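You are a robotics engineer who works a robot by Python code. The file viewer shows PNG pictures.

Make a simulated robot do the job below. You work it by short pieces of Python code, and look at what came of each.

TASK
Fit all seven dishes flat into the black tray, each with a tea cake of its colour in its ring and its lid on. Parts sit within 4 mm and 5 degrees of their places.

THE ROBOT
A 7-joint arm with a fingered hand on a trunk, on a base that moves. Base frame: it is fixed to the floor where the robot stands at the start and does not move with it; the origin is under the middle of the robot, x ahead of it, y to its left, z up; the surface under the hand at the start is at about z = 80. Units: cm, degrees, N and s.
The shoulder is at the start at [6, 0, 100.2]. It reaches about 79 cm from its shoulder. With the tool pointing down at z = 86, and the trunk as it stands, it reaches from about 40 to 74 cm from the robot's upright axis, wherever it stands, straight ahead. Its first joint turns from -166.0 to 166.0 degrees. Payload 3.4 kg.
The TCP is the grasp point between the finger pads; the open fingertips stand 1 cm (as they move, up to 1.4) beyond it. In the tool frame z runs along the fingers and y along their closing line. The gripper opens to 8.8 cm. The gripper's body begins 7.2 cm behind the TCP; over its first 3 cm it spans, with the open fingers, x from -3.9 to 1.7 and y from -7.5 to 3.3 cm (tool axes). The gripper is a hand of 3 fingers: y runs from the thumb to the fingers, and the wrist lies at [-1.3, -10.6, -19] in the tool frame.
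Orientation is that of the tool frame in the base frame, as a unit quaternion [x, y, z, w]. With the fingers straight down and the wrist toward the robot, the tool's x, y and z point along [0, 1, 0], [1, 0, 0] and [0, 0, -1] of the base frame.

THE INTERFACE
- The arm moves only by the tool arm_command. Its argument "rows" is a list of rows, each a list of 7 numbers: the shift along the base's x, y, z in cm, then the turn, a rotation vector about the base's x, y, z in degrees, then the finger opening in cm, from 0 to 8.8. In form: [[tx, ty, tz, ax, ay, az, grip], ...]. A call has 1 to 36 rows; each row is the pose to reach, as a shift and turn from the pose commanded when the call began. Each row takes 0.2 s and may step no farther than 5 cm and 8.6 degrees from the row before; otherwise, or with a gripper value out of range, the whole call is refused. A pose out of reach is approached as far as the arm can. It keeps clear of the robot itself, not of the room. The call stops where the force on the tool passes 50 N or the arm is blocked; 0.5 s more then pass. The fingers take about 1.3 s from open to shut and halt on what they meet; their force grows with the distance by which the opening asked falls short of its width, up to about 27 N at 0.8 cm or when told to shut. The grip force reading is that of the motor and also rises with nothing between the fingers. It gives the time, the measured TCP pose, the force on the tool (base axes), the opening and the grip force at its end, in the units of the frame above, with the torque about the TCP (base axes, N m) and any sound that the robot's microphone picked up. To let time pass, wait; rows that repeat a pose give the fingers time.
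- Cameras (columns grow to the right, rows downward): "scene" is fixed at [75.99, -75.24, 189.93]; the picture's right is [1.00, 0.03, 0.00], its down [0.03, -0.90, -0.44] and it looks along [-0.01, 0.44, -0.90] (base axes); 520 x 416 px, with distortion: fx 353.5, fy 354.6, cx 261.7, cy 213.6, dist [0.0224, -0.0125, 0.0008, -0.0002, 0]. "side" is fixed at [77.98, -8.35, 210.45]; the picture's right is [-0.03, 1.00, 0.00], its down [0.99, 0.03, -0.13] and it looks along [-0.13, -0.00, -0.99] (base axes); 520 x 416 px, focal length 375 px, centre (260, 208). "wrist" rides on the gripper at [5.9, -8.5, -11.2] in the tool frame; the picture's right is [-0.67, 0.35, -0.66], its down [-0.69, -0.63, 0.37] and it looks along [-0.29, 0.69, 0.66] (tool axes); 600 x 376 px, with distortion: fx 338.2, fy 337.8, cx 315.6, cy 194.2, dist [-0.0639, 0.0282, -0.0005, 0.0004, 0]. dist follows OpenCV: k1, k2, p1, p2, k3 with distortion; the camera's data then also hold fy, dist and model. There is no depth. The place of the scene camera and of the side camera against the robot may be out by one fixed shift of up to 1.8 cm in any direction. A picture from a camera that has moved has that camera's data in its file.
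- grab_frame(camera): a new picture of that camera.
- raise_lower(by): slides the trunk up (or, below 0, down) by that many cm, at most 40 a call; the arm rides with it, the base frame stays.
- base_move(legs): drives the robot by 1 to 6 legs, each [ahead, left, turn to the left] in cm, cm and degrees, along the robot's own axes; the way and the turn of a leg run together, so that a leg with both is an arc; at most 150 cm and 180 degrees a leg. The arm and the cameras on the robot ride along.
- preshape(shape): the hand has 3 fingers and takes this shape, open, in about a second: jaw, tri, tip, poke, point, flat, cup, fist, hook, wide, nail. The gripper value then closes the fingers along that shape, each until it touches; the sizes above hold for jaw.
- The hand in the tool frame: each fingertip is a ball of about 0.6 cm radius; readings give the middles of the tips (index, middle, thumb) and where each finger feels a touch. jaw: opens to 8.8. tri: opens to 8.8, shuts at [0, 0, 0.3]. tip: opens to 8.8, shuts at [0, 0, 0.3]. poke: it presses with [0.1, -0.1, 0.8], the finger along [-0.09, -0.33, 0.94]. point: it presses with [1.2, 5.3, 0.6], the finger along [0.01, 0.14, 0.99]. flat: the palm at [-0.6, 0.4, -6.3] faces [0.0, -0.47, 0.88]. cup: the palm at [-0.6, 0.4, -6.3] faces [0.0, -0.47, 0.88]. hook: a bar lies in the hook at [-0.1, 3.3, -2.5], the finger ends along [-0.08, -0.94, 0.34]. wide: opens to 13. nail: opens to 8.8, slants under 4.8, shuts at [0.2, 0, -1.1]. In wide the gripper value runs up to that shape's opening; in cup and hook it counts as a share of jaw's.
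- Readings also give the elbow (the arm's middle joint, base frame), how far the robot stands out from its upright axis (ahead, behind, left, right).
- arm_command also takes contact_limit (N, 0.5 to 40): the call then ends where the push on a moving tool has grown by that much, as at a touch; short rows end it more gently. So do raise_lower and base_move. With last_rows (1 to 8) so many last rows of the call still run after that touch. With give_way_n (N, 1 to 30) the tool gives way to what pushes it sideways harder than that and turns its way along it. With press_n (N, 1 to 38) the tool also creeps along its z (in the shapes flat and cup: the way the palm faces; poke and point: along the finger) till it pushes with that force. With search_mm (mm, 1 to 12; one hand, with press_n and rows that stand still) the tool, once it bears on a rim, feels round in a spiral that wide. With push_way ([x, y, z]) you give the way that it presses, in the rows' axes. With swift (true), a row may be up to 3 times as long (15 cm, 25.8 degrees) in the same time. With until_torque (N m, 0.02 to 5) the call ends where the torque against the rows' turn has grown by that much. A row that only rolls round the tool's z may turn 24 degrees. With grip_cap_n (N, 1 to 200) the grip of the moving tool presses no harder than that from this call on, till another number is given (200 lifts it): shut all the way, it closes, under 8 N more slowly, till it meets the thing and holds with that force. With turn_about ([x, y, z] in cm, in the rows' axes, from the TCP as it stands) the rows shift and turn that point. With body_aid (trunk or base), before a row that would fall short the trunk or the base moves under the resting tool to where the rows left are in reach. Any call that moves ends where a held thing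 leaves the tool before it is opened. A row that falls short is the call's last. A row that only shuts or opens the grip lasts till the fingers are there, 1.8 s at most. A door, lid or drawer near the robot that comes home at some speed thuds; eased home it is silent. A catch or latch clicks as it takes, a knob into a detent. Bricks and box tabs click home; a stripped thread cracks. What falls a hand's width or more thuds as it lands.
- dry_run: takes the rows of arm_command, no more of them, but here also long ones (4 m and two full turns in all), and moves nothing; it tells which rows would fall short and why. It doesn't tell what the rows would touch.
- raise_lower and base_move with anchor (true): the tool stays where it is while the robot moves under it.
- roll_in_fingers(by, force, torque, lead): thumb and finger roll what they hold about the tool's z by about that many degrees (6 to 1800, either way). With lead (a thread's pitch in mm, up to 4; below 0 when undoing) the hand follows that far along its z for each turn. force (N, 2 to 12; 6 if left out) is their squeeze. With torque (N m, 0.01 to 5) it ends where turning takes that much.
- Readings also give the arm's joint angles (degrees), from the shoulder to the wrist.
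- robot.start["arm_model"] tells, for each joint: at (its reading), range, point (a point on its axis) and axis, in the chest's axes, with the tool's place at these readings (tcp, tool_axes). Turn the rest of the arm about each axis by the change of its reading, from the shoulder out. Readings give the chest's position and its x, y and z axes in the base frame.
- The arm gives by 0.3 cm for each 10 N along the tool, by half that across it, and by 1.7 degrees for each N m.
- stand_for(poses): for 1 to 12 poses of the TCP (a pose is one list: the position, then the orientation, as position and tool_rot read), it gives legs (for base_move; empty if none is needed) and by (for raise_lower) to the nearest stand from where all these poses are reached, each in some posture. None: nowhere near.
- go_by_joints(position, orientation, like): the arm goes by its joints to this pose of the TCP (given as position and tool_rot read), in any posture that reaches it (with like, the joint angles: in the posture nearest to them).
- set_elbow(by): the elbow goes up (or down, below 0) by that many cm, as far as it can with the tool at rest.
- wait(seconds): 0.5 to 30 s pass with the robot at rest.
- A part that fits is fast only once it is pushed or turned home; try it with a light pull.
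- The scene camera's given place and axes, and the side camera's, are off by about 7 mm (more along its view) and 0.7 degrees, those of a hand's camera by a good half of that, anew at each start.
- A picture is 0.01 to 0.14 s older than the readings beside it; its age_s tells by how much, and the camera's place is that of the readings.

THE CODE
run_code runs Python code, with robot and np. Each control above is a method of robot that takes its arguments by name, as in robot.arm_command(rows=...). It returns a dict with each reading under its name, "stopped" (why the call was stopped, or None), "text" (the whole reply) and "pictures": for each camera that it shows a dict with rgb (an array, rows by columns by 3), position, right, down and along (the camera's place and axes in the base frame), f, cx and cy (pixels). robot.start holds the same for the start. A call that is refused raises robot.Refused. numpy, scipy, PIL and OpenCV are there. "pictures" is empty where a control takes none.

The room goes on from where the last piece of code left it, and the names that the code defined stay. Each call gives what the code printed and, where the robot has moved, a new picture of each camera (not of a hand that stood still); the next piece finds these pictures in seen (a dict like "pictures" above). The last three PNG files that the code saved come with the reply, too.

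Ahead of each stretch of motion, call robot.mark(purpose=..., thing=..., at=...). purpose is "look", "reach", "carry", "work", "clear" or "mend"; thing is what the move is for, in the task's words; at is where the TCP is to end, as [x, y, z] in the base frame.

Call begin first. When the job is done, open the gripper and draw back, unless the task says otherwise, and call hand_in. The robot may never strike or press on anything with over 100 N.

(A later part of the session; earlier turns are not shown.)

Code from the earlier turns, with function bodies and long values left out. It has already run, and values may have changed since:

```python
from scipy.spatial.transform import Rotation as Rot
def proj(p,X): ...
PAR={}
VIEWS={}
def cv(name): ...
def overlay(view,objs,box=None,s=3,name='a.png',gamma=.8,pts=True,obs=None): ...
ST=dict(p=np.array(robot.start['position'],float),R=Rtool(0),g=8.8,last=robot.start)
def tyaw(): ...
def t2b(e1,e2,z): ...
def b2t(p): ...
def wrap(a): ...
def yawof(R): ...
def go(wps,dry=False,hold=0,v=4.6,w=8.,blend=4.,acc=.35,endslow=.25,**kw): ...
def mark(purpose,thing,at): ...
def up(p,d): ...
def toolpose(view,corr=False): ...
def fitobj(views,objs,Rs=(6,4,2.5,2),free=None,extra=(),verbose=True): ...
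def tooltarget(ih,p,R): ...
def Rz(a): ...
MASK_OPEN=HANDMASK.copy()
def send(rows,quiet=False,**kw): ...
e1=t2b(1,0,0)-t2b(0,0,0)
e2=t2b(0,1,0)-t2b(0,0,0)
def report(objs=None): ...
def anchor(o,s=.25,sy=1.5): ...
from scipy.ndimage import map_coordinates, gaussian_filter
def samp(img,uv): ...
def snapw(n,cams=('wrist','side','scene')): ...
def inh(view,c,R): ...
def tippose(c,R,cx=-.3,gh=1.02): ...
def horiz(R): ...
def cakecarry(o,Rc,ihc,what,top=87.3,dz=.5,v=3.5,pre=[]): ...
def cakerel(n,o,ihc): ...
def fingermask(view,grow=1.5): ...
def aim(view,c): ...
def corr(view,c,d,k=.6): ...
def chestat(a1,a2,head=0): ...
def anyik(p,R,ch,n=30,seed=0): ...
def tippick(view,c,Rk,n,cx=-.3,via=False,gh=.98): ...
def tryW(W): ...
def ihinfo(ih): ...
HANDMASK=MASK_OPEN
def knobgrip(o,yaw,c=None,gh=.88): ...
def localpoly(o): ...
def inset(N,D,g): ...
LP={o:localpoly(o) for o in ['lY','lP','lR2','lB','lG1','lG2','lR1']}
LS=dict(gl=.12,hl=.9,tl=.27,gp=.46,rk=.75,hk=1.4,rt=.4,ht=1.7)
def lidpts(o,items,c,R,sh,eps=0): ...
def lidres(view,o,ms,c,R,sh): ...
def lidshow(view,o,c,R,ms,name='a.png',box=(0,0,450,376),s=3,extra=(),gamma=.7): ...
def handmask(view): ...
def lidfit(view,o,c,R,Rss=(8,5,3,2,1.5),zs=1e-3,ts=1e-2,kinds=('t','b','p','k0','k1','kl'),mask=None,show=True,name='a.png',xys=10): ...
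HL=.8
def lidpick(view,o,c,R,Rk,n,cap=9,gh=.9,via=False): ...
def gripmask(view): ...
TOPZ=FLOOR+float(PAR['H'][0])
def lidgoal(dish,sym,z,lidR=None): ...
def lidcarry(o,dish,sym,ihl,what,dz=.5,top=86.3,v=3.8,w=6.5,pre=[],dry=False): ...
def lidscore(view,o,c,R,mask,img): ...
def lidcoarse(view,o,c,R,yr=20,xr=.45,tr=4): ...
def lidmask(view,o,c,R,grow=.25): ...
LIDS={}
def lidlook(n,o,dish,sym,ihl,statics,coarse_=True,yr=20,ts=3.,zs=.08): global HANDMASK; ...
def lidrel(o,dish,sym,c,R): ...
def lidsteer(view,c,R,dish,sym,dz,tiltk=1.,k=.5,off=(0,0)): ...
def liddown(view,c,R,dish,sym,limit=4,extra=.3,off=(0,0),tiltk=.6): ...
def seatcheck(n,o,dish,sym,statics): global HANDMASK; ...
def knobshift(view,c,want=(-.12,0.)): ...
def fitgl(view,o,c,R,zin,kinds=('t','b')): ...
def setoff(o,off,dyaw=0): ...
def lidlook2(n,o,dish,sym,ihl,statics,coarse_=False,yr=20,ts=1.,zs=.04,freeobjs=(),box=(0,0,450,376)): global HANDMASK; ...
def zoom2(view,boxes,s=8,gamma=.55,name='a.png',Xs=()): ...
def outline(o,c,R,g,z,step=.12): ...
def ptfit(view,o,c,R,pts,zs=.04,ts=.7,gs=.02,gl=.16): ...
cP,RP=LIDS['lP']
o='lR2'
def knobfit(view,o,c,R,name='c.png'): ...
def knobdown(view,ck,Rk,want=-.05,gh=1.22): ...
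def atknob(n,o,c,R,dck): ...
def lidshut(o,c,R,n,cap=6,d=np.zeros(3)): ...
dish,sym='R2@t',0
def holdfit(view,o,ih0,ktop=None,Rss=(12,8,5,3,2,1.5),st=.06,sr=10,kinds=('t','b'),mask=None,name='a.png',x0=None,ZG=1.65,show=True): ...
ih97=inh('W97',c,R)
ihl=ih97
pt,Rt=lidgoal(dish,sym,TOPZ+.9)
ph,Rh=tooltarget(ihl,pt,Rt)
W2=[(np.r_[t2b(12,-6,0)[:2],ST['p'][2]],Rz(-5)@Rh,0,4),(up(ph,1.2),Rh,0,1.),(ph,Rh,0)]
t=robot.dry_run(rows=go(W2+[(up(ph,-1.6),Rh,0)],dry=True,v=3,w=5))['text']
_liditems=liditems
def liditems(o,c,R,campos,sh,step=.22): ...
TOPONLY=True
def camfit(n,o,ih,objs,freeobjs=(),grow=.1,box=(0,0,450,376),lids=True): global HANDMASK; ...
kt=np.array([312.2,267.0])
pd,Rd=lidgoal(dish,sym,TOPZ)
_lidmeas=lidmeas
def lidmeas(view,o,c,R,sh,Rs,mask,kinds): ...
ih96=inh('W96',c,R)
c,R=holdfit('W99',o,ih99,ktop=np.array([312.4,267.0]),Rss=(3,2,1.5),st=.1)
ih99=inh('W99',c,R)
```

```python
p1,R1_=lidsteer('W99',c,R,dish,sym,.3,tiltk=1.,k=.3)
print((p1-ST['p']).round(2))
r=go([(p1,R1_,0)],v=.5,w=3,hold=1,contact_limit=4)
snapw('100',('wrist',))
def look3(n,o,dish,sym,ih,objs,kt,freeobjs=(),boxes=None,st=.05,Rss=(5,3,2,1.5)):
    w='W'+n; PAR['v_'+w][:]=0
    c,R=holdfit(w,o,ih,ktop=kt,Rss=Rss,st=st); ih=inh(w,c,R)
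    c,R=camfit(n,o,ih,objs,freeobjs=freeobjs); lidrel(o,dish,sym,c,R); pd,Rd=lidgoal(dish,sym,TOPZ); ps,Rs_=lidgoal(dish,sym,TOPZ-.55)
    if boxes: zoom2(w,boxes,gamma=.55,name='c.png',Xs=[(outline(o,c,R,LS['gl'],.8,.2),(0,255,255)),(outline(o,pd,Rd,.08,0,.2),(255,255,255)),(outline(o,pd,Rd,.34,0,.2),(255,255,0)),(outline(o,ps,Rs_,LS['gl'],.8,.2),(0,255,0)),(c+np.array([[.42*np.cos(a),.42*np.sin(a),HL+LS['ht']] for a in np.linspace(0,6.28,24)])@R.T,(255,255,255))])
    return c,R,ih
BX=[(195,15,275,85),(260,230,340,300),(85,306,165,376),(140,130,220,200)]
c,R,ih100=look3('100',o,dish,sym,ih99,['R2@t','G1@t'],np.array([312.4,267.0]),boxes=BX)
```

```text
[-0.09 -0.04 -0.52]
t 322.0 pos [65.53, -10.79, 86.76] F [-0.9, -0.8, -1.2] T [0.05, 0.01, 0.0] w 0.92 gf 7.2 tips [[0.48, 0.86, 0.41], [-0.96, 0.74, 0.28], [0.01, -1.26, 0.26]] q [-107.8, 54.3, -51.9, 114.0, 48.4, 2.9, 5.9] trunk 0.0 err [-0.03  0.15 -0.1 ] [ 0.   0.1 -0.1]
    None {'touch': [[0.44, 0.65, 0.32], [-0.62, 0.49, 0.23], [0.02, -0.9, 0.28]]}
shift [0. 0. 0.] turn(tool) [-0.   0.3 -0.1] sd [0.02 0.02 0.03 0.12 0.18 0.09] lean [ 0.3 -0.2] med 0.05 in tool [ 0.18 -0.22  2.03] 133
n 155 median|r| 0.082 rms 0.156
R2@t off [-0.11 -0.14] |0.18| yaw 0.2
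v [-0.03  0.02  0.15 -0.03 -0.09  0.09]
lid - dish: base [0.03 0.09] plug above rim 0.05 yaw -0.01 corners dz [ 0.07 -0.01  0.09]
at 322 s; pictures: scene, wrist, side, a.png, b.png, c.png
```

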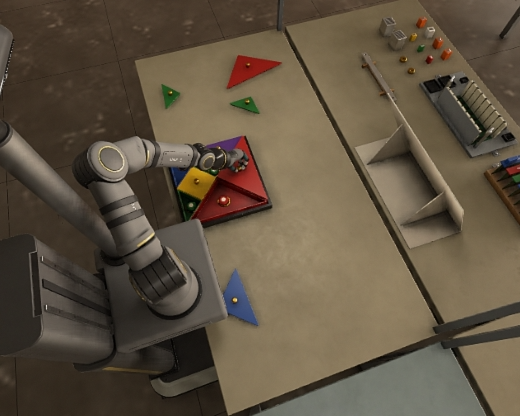

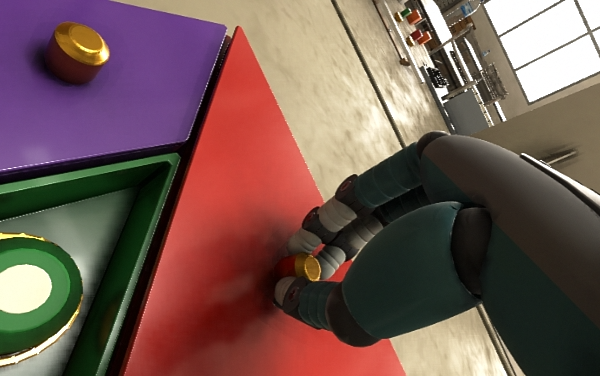

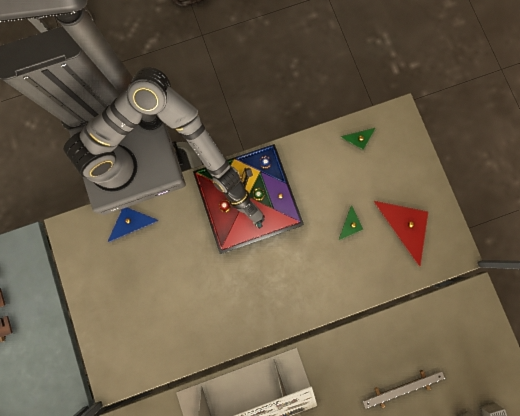

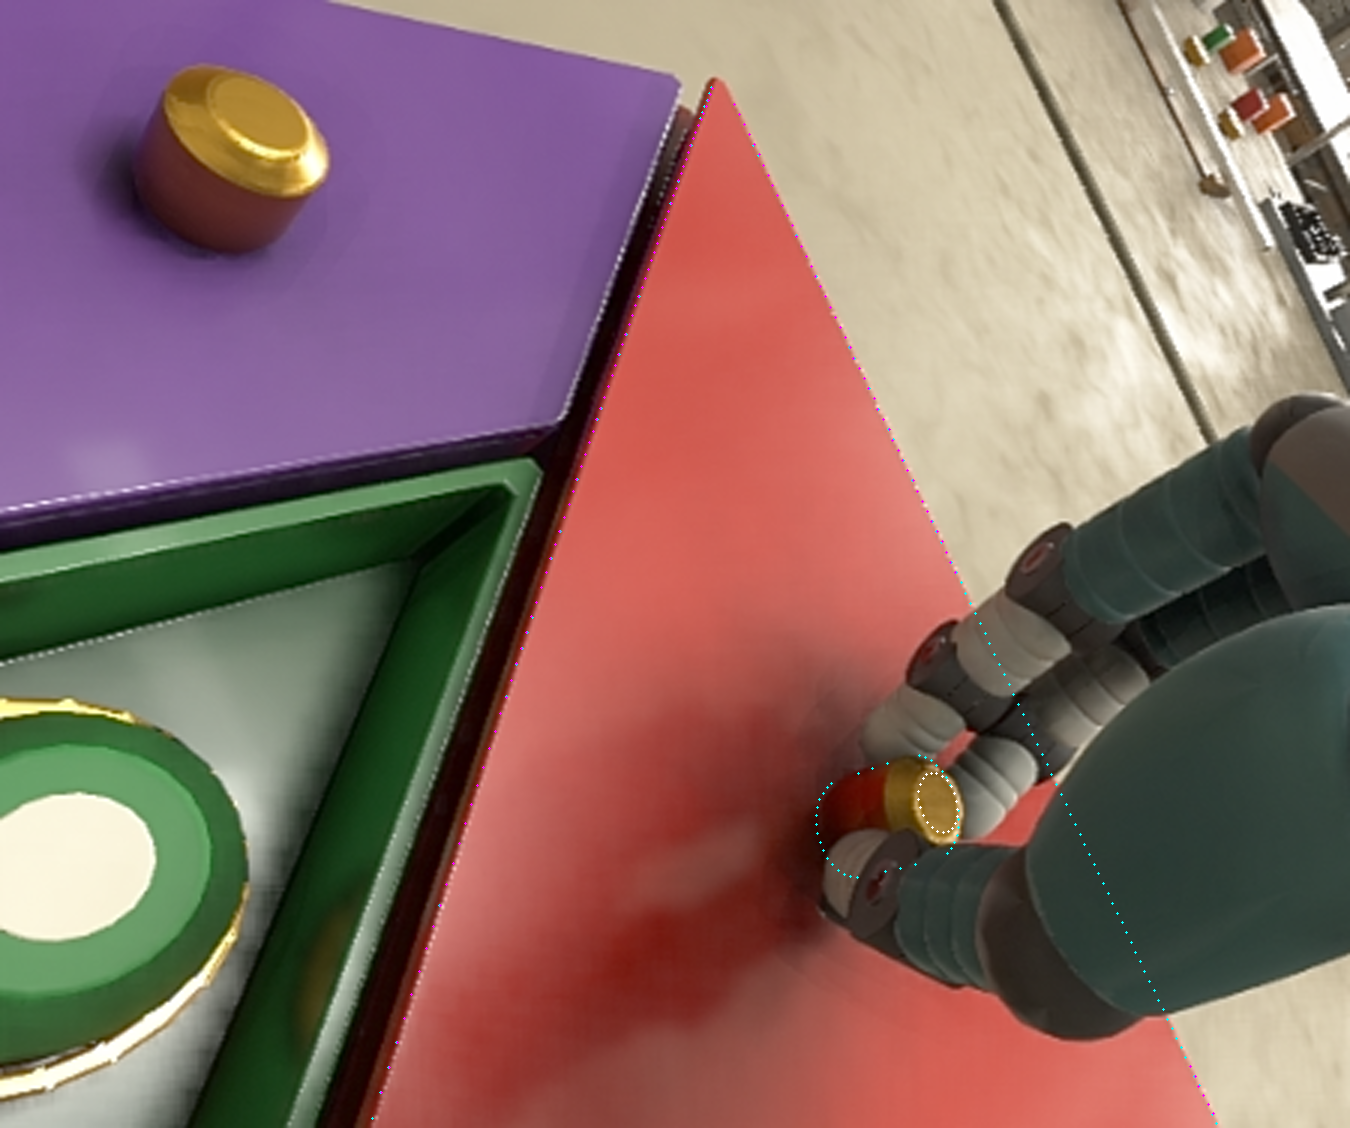

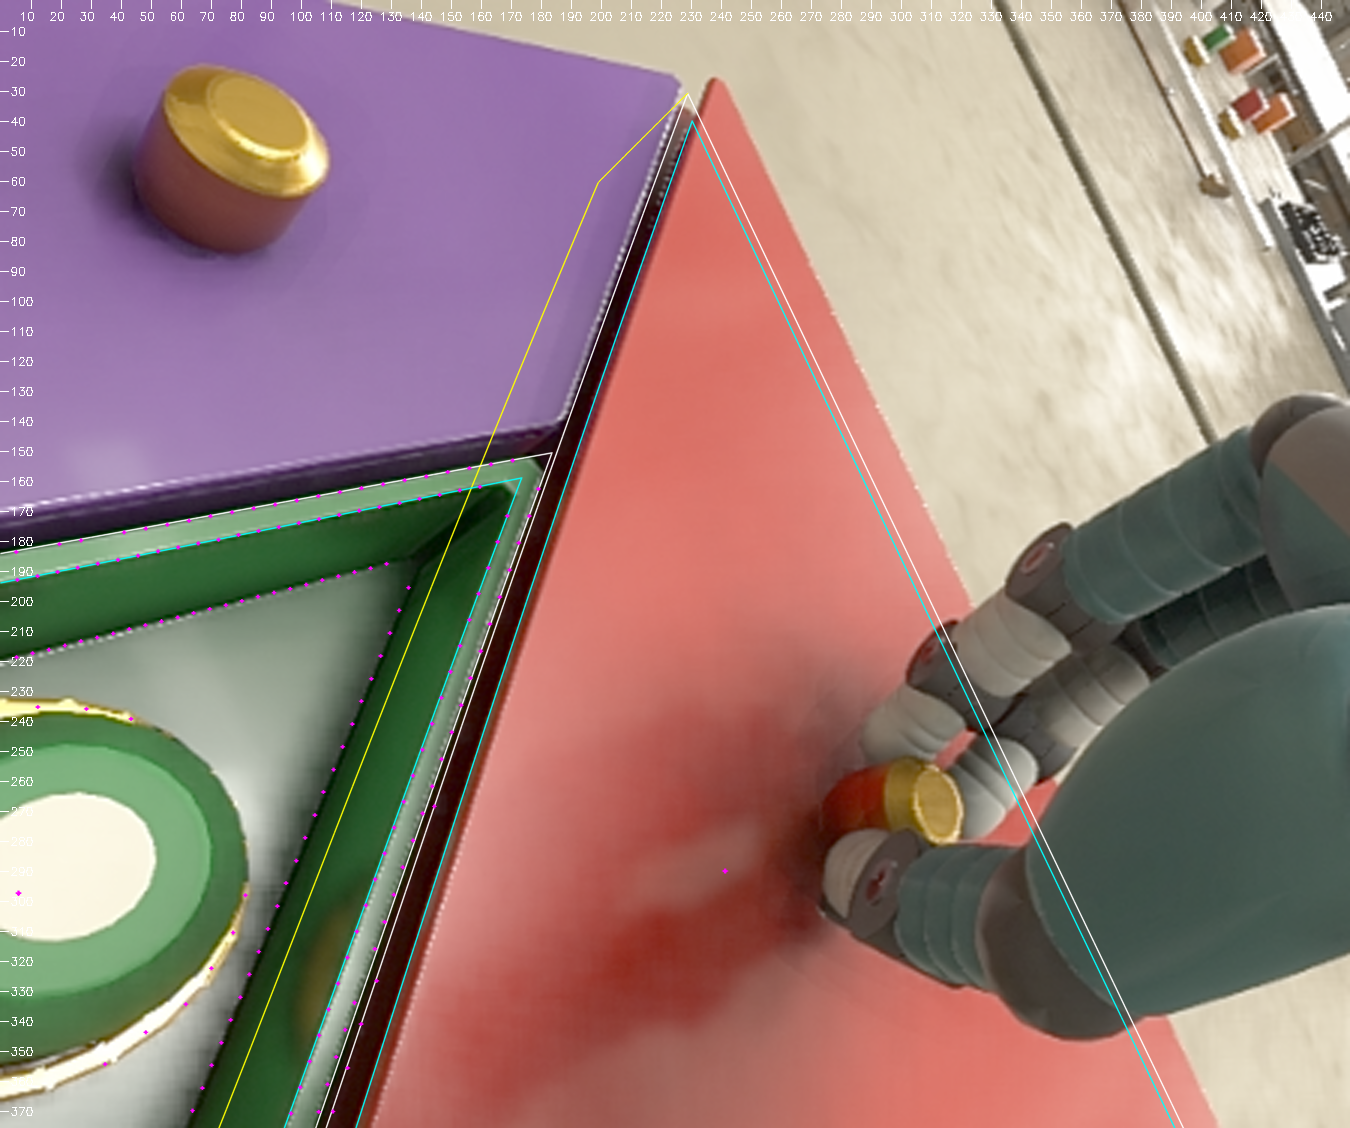

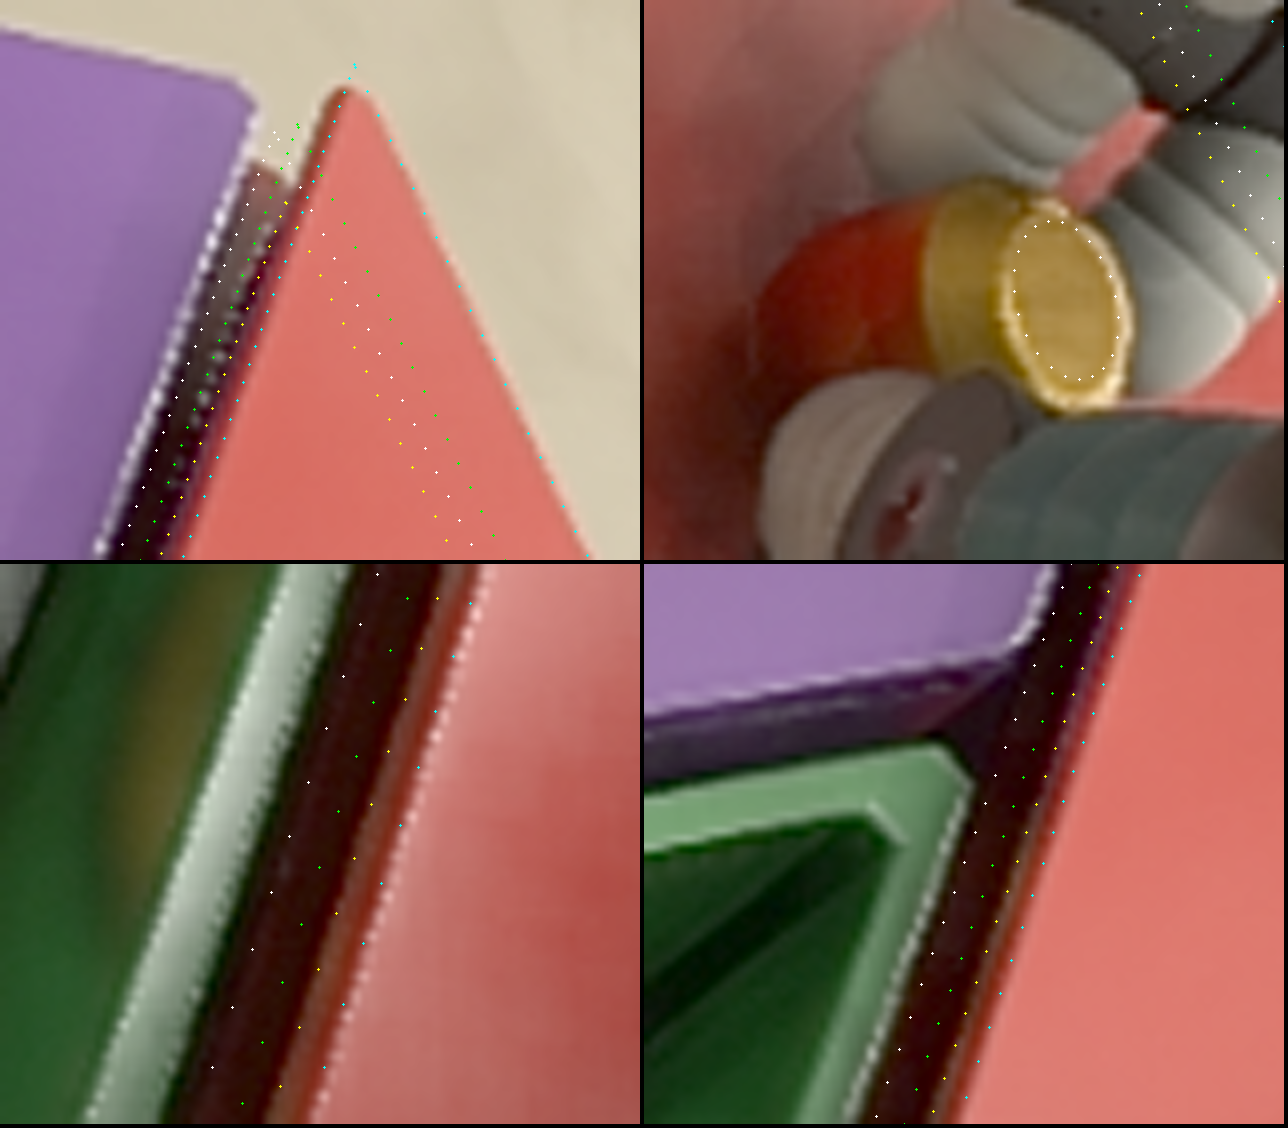

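```python
def liddown(view,c,R,dish,sym,limit=3.5,extra=.3,off=(0,0),tiltk=.6,k=.25):
    p1,R1_=lidsteer(view,c,R,dish,sym,-.55-extra,tiltk=tiltk,off=off,k=k); p0,R0=ST['p'].copy(),ST['R'].copy()
    d=p1-p0; rv=np.degrees(Rot.from_matrix(R1_@R0.T).as_rotvec()); print('step',d.round(2),rv.round(1))
    n=max(3,int(np.ceil(-d[2]/.18)))
    rows=[list(np.r_[d[:2],0,rv,0])]+[list(np.r_[d[:2],d[2]*k/n,rv,0]) for k in range(1,n+1)]
    return send(rows,contact_limit=limit)
r=liddown('W100',c,R,dish,sym,tiltk=1.)
snapw('101',('wrist',))
c,R,ih101=look3('101',o,dish,sym,ih100,['R2@t','G1@t'],np.array([312.4,267.0]),boxes=BX)
```

```text
step [-0.04 -0.04 -0.93] [-0.2 -0.2  0. ]
t 323.8 pos [65.61, -10.94, 86.2] F [-0.3, -0.9, -1.7] T [0.0, 0.01, 0.01] w 0.91 gf 7.7 tips [[0.48, 0.86, 0.41], [-0.96, 0.74, 0.28], [0.01, -1.26, 0.26]] q [-107.0, 54.5, -50.8, 114.0, 48.4, 2.0, 5.9] trunk 0.1 err [0.09 0.04 0.  ] [ 0.2  0.3 -0.1]
    stopped in row 7: the force on the tool changed by as much as was asked; the commanded pose now lies on the row's line, as far along as the tool got {'touch': [[0.46, 0.55, 0.43], [-0.62, 0.49, 0.17], [-0.06, -0.79, 0.21]]}
shift [ 0.    0.02 -0.  ] turn(tool) [-1.5  0.4  0.1] sd [0.02 0.02 0.03 0.12 0.18 0.08] lean [-0.4 -1.6] med 0.08 in tool [ 0.19 -0.15  2.03] 134
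n 132 median|r| 0.068 rms 0.161
R2@t off [-0.11 -0.14] |0.18| yaw 0.2
v [ 0.04 -0.06  0.18 -0.02 -0.14  0.07]
lid - dish: base [0.04 0.03] plug above rim -0.42 yaw 0.03 corners dz [-0.55 -0.6  -0.04]
at 324 s; pictures: scene, wrist, side, a.png, b.png, c.png
```

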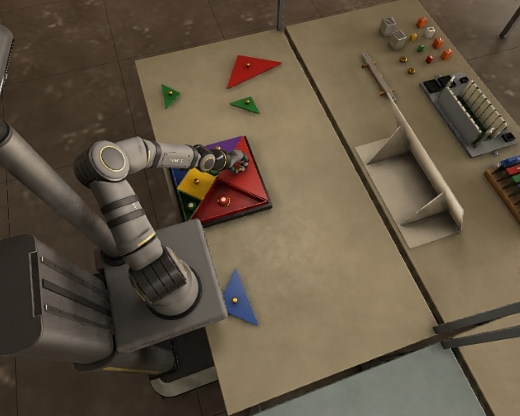

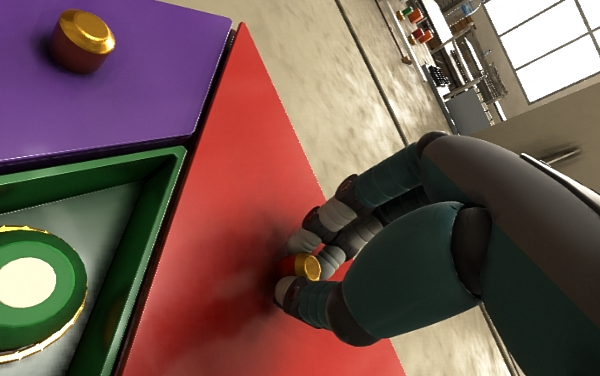

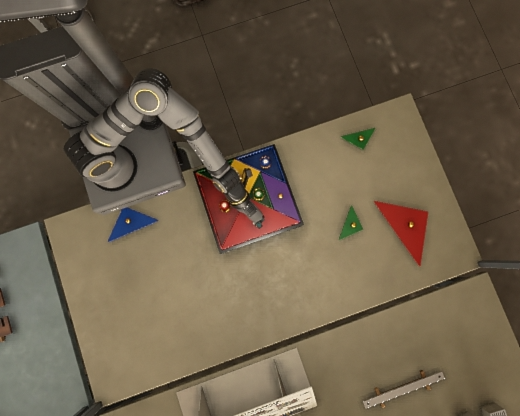

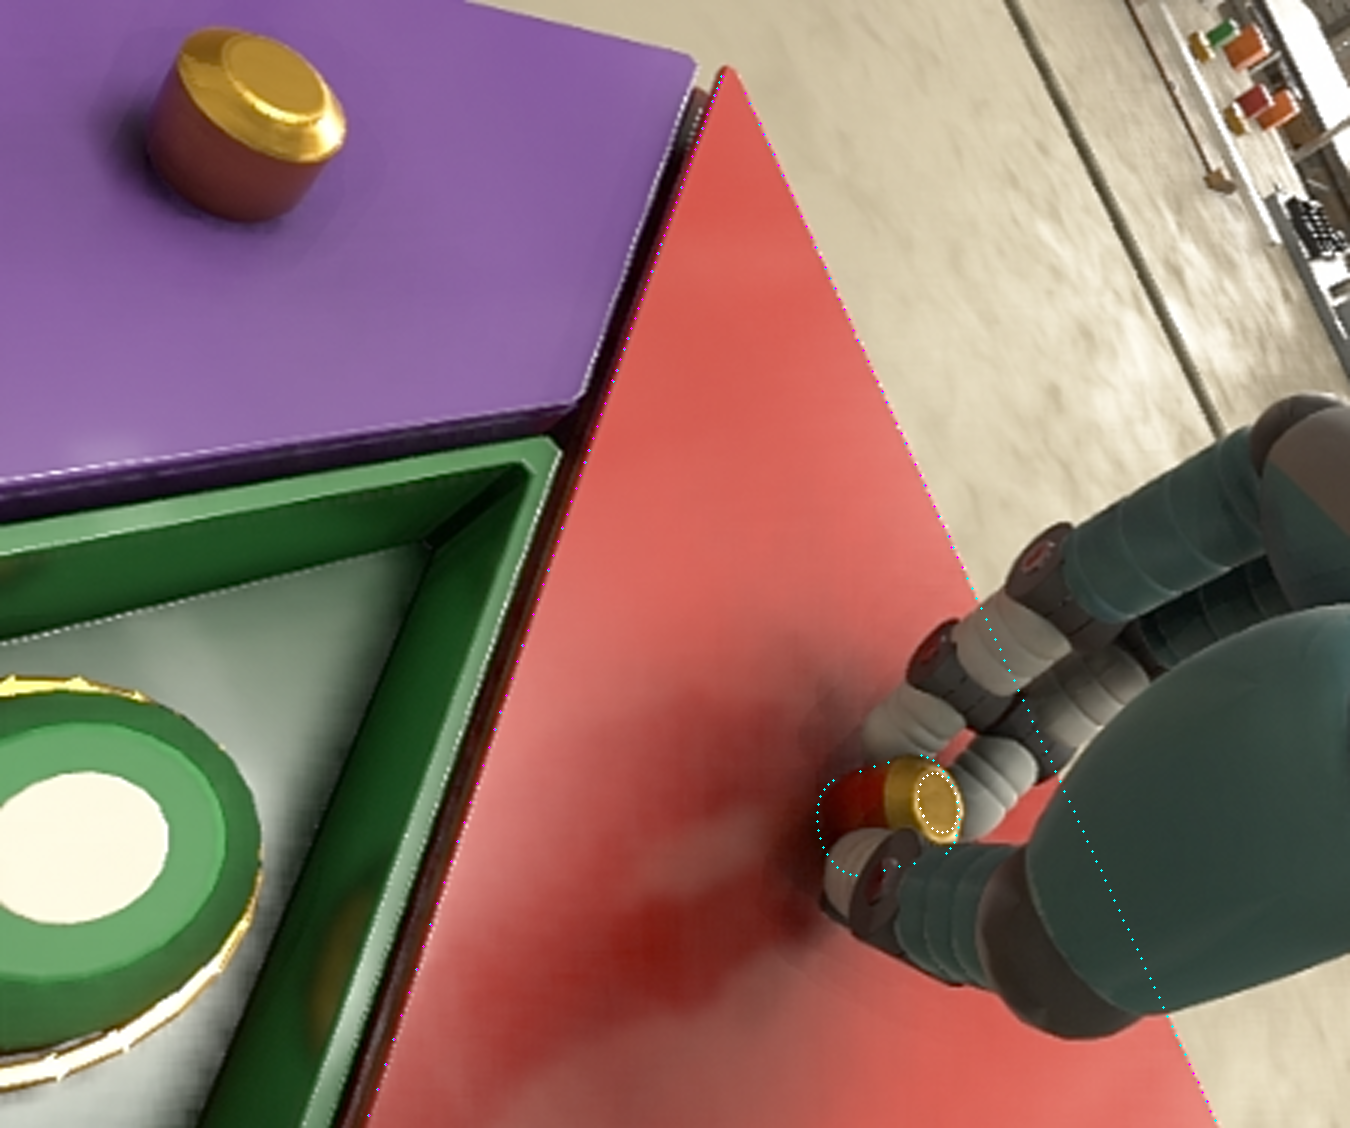

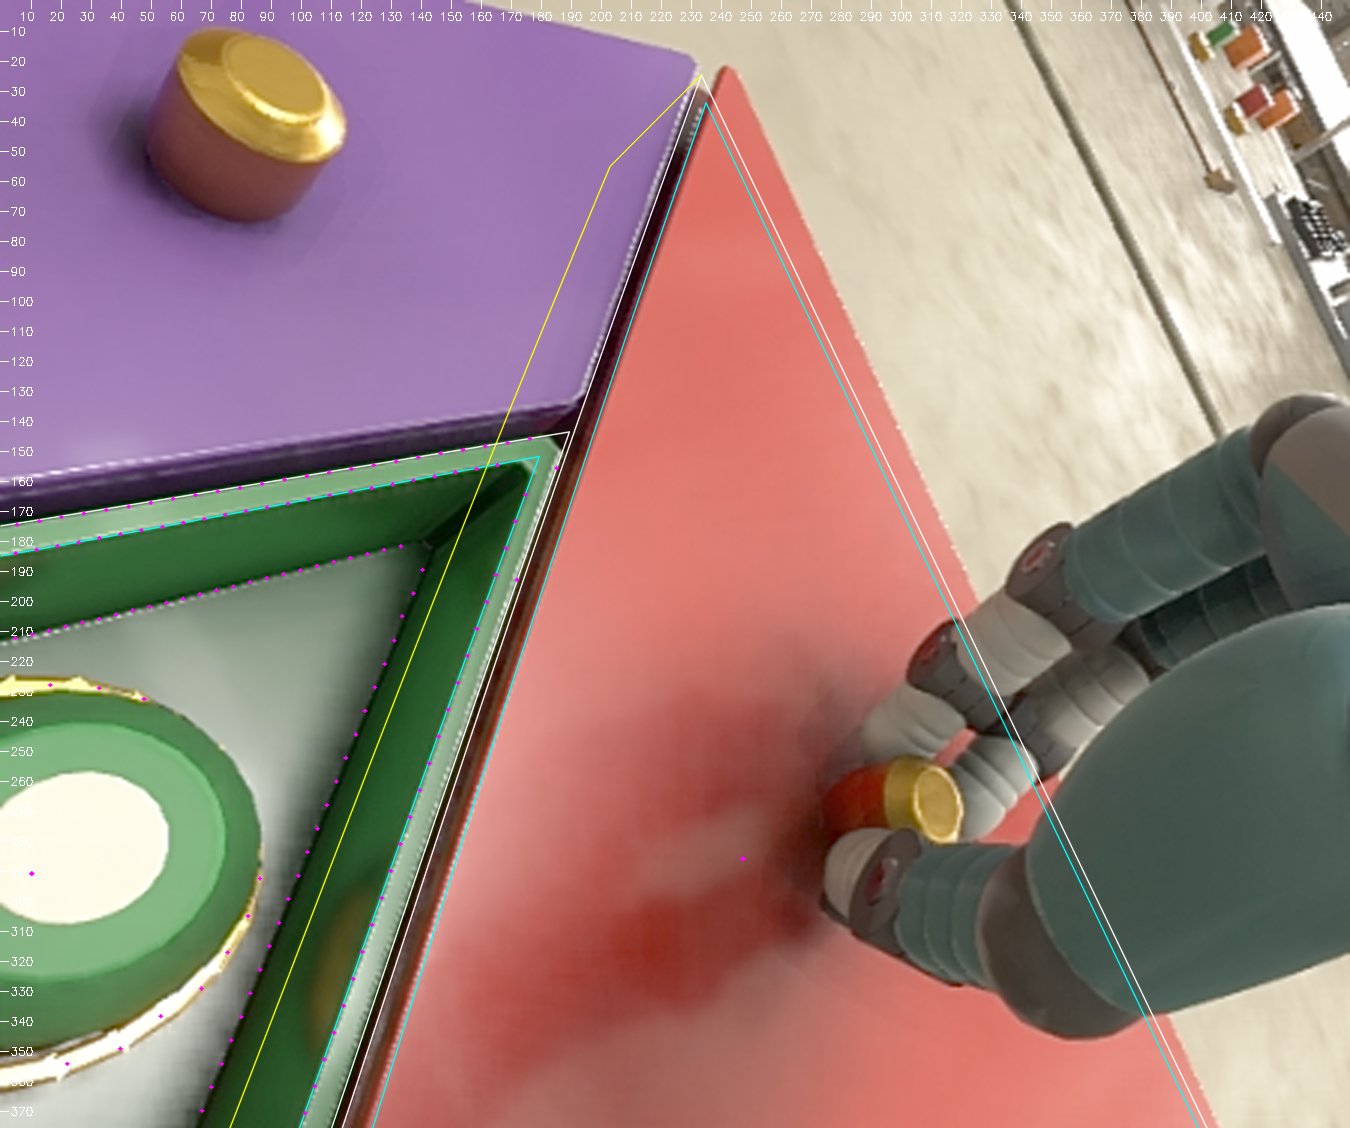

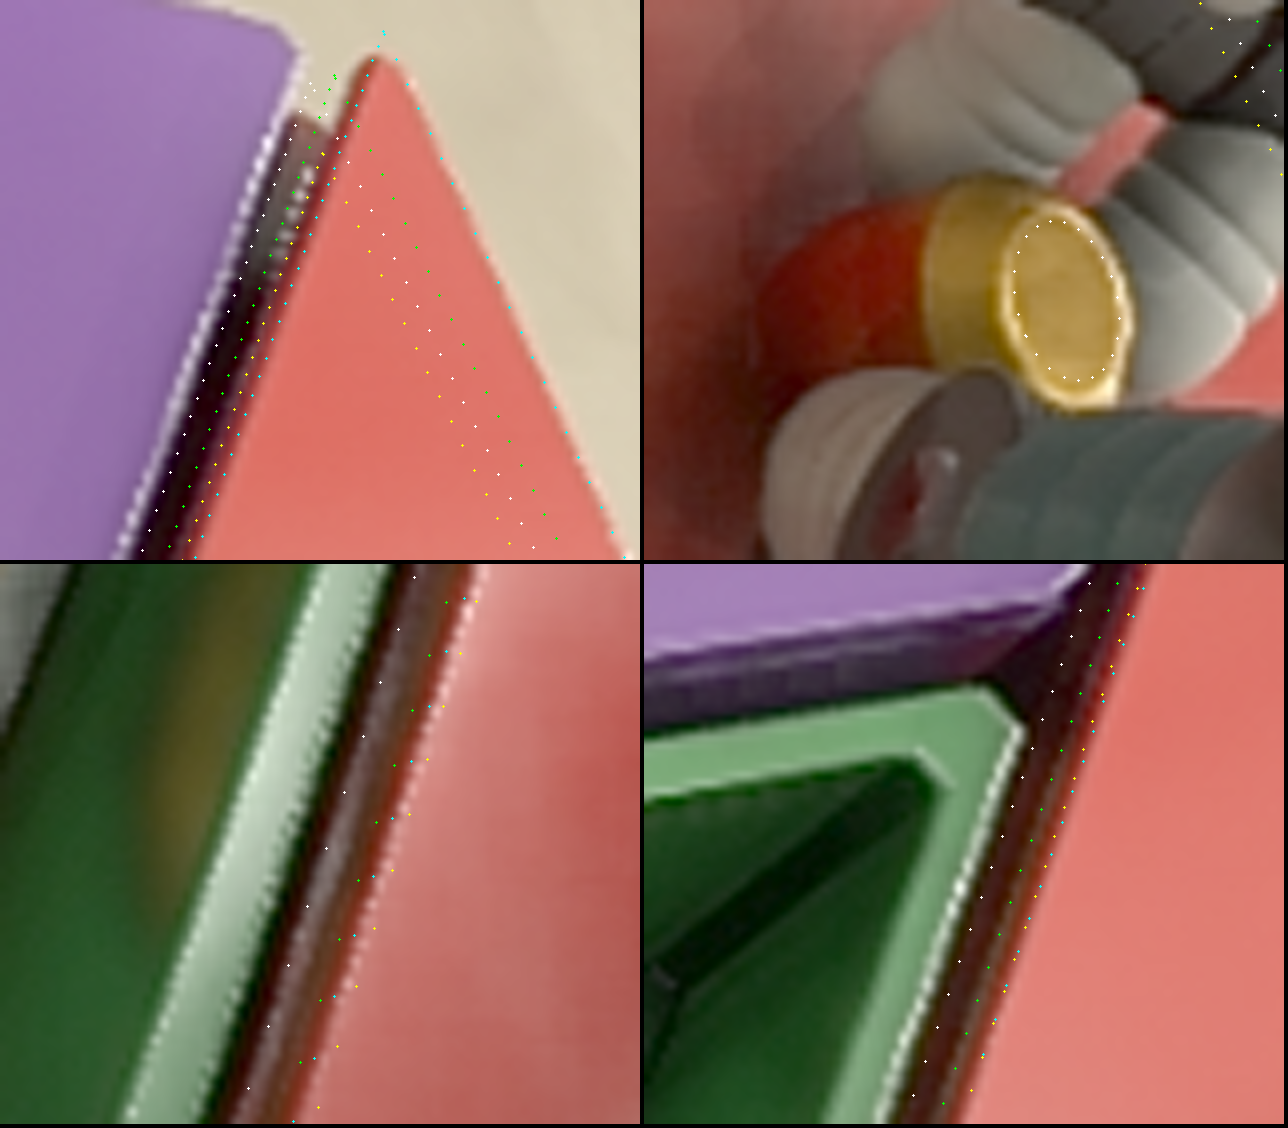

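```python
d=-.14*np.r_[e1[:2],0]-.06*np.r_[e2[:2],0]
pt,Rt=lidgoal(dish,sym,TOPZ); rv=np.degrees(Rot.from_matrix(Rt@R.T).as_rotvec())*[.7,.7,0]+[0,0,.15]
dG=np.cross(np.radians(rv),toolpose('W101',True)[0]-c)
print(d.round(2),rv.round(2),dG.round(2))
mark('work','lid of a large red dish',ST['p']+d+[0,0,-.2])
rows=[list(np.r_[d,0,0,.15,0]),list(np.r_[d,0,0,.15,0])]+[list(np.r_[d+dG*k/3+[0,0,-.1*k],rv*[k/3,k/3,1],0]) for k in (1,2,3)]
r=send(rows,contact_limit=4)
snapw('102',('wrist',))
c,R,ih102=look3('102',o,dish,sym,ih101,['R2@t','G1@t'],np.array([312.4,266.8]),boxes=BX)
```

```text
[-0.11 -0.11 -0.  ] [-1.08  0.36  0.15] [0.01 0.04 0.  ]
t 325.1 pos [65.47, -11.0, 86.04] F [1.2, 2.2, -0.2] T [0.02, -0.01, 0.0] w 1.0 gf 7.5 tips [[0.45, 0.98, 0.36], [-0.97, 0.9, 0.26], [0.07, -1.24, 0.17]] q [-107.2, 55.3, -51.3, 113.4, 48.3, 3.5, 6.0] trunk 0.1 err [0.05 0.05 0.14] [ 0.2  0.1 -0.2]
    None {'touch': [[0.4, 0.73, 0.33], [-0.54, 0.6, 0.19], [0.02, -0.71, 0.15]]}
shift [-0.    0.01  0.01] turn(tool) [ 0.2 -0.1  0.1] sd [0.02 0.02 0.03 0.12 0.18 0.08] lean [-0.2 -0.2] med 0.05 in tool [ 0.19 -0.15  2.04] 134
n 130 median|r| 0.083 rms 0.159
R2@t off [-0.11 -0.14] |0.18| yaw 0.2
v [ 0.01 -0.01  0.21  0.01 -0.15  0.02]
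lid - dish: base [ 0.01 -0.09] plug above rim -0.62 yaw -0.05 corners dz [-0.67 -0.6  -0.56]
at 325 s; pictures: scene, wrist, side, a.png, b.png, c.png
```

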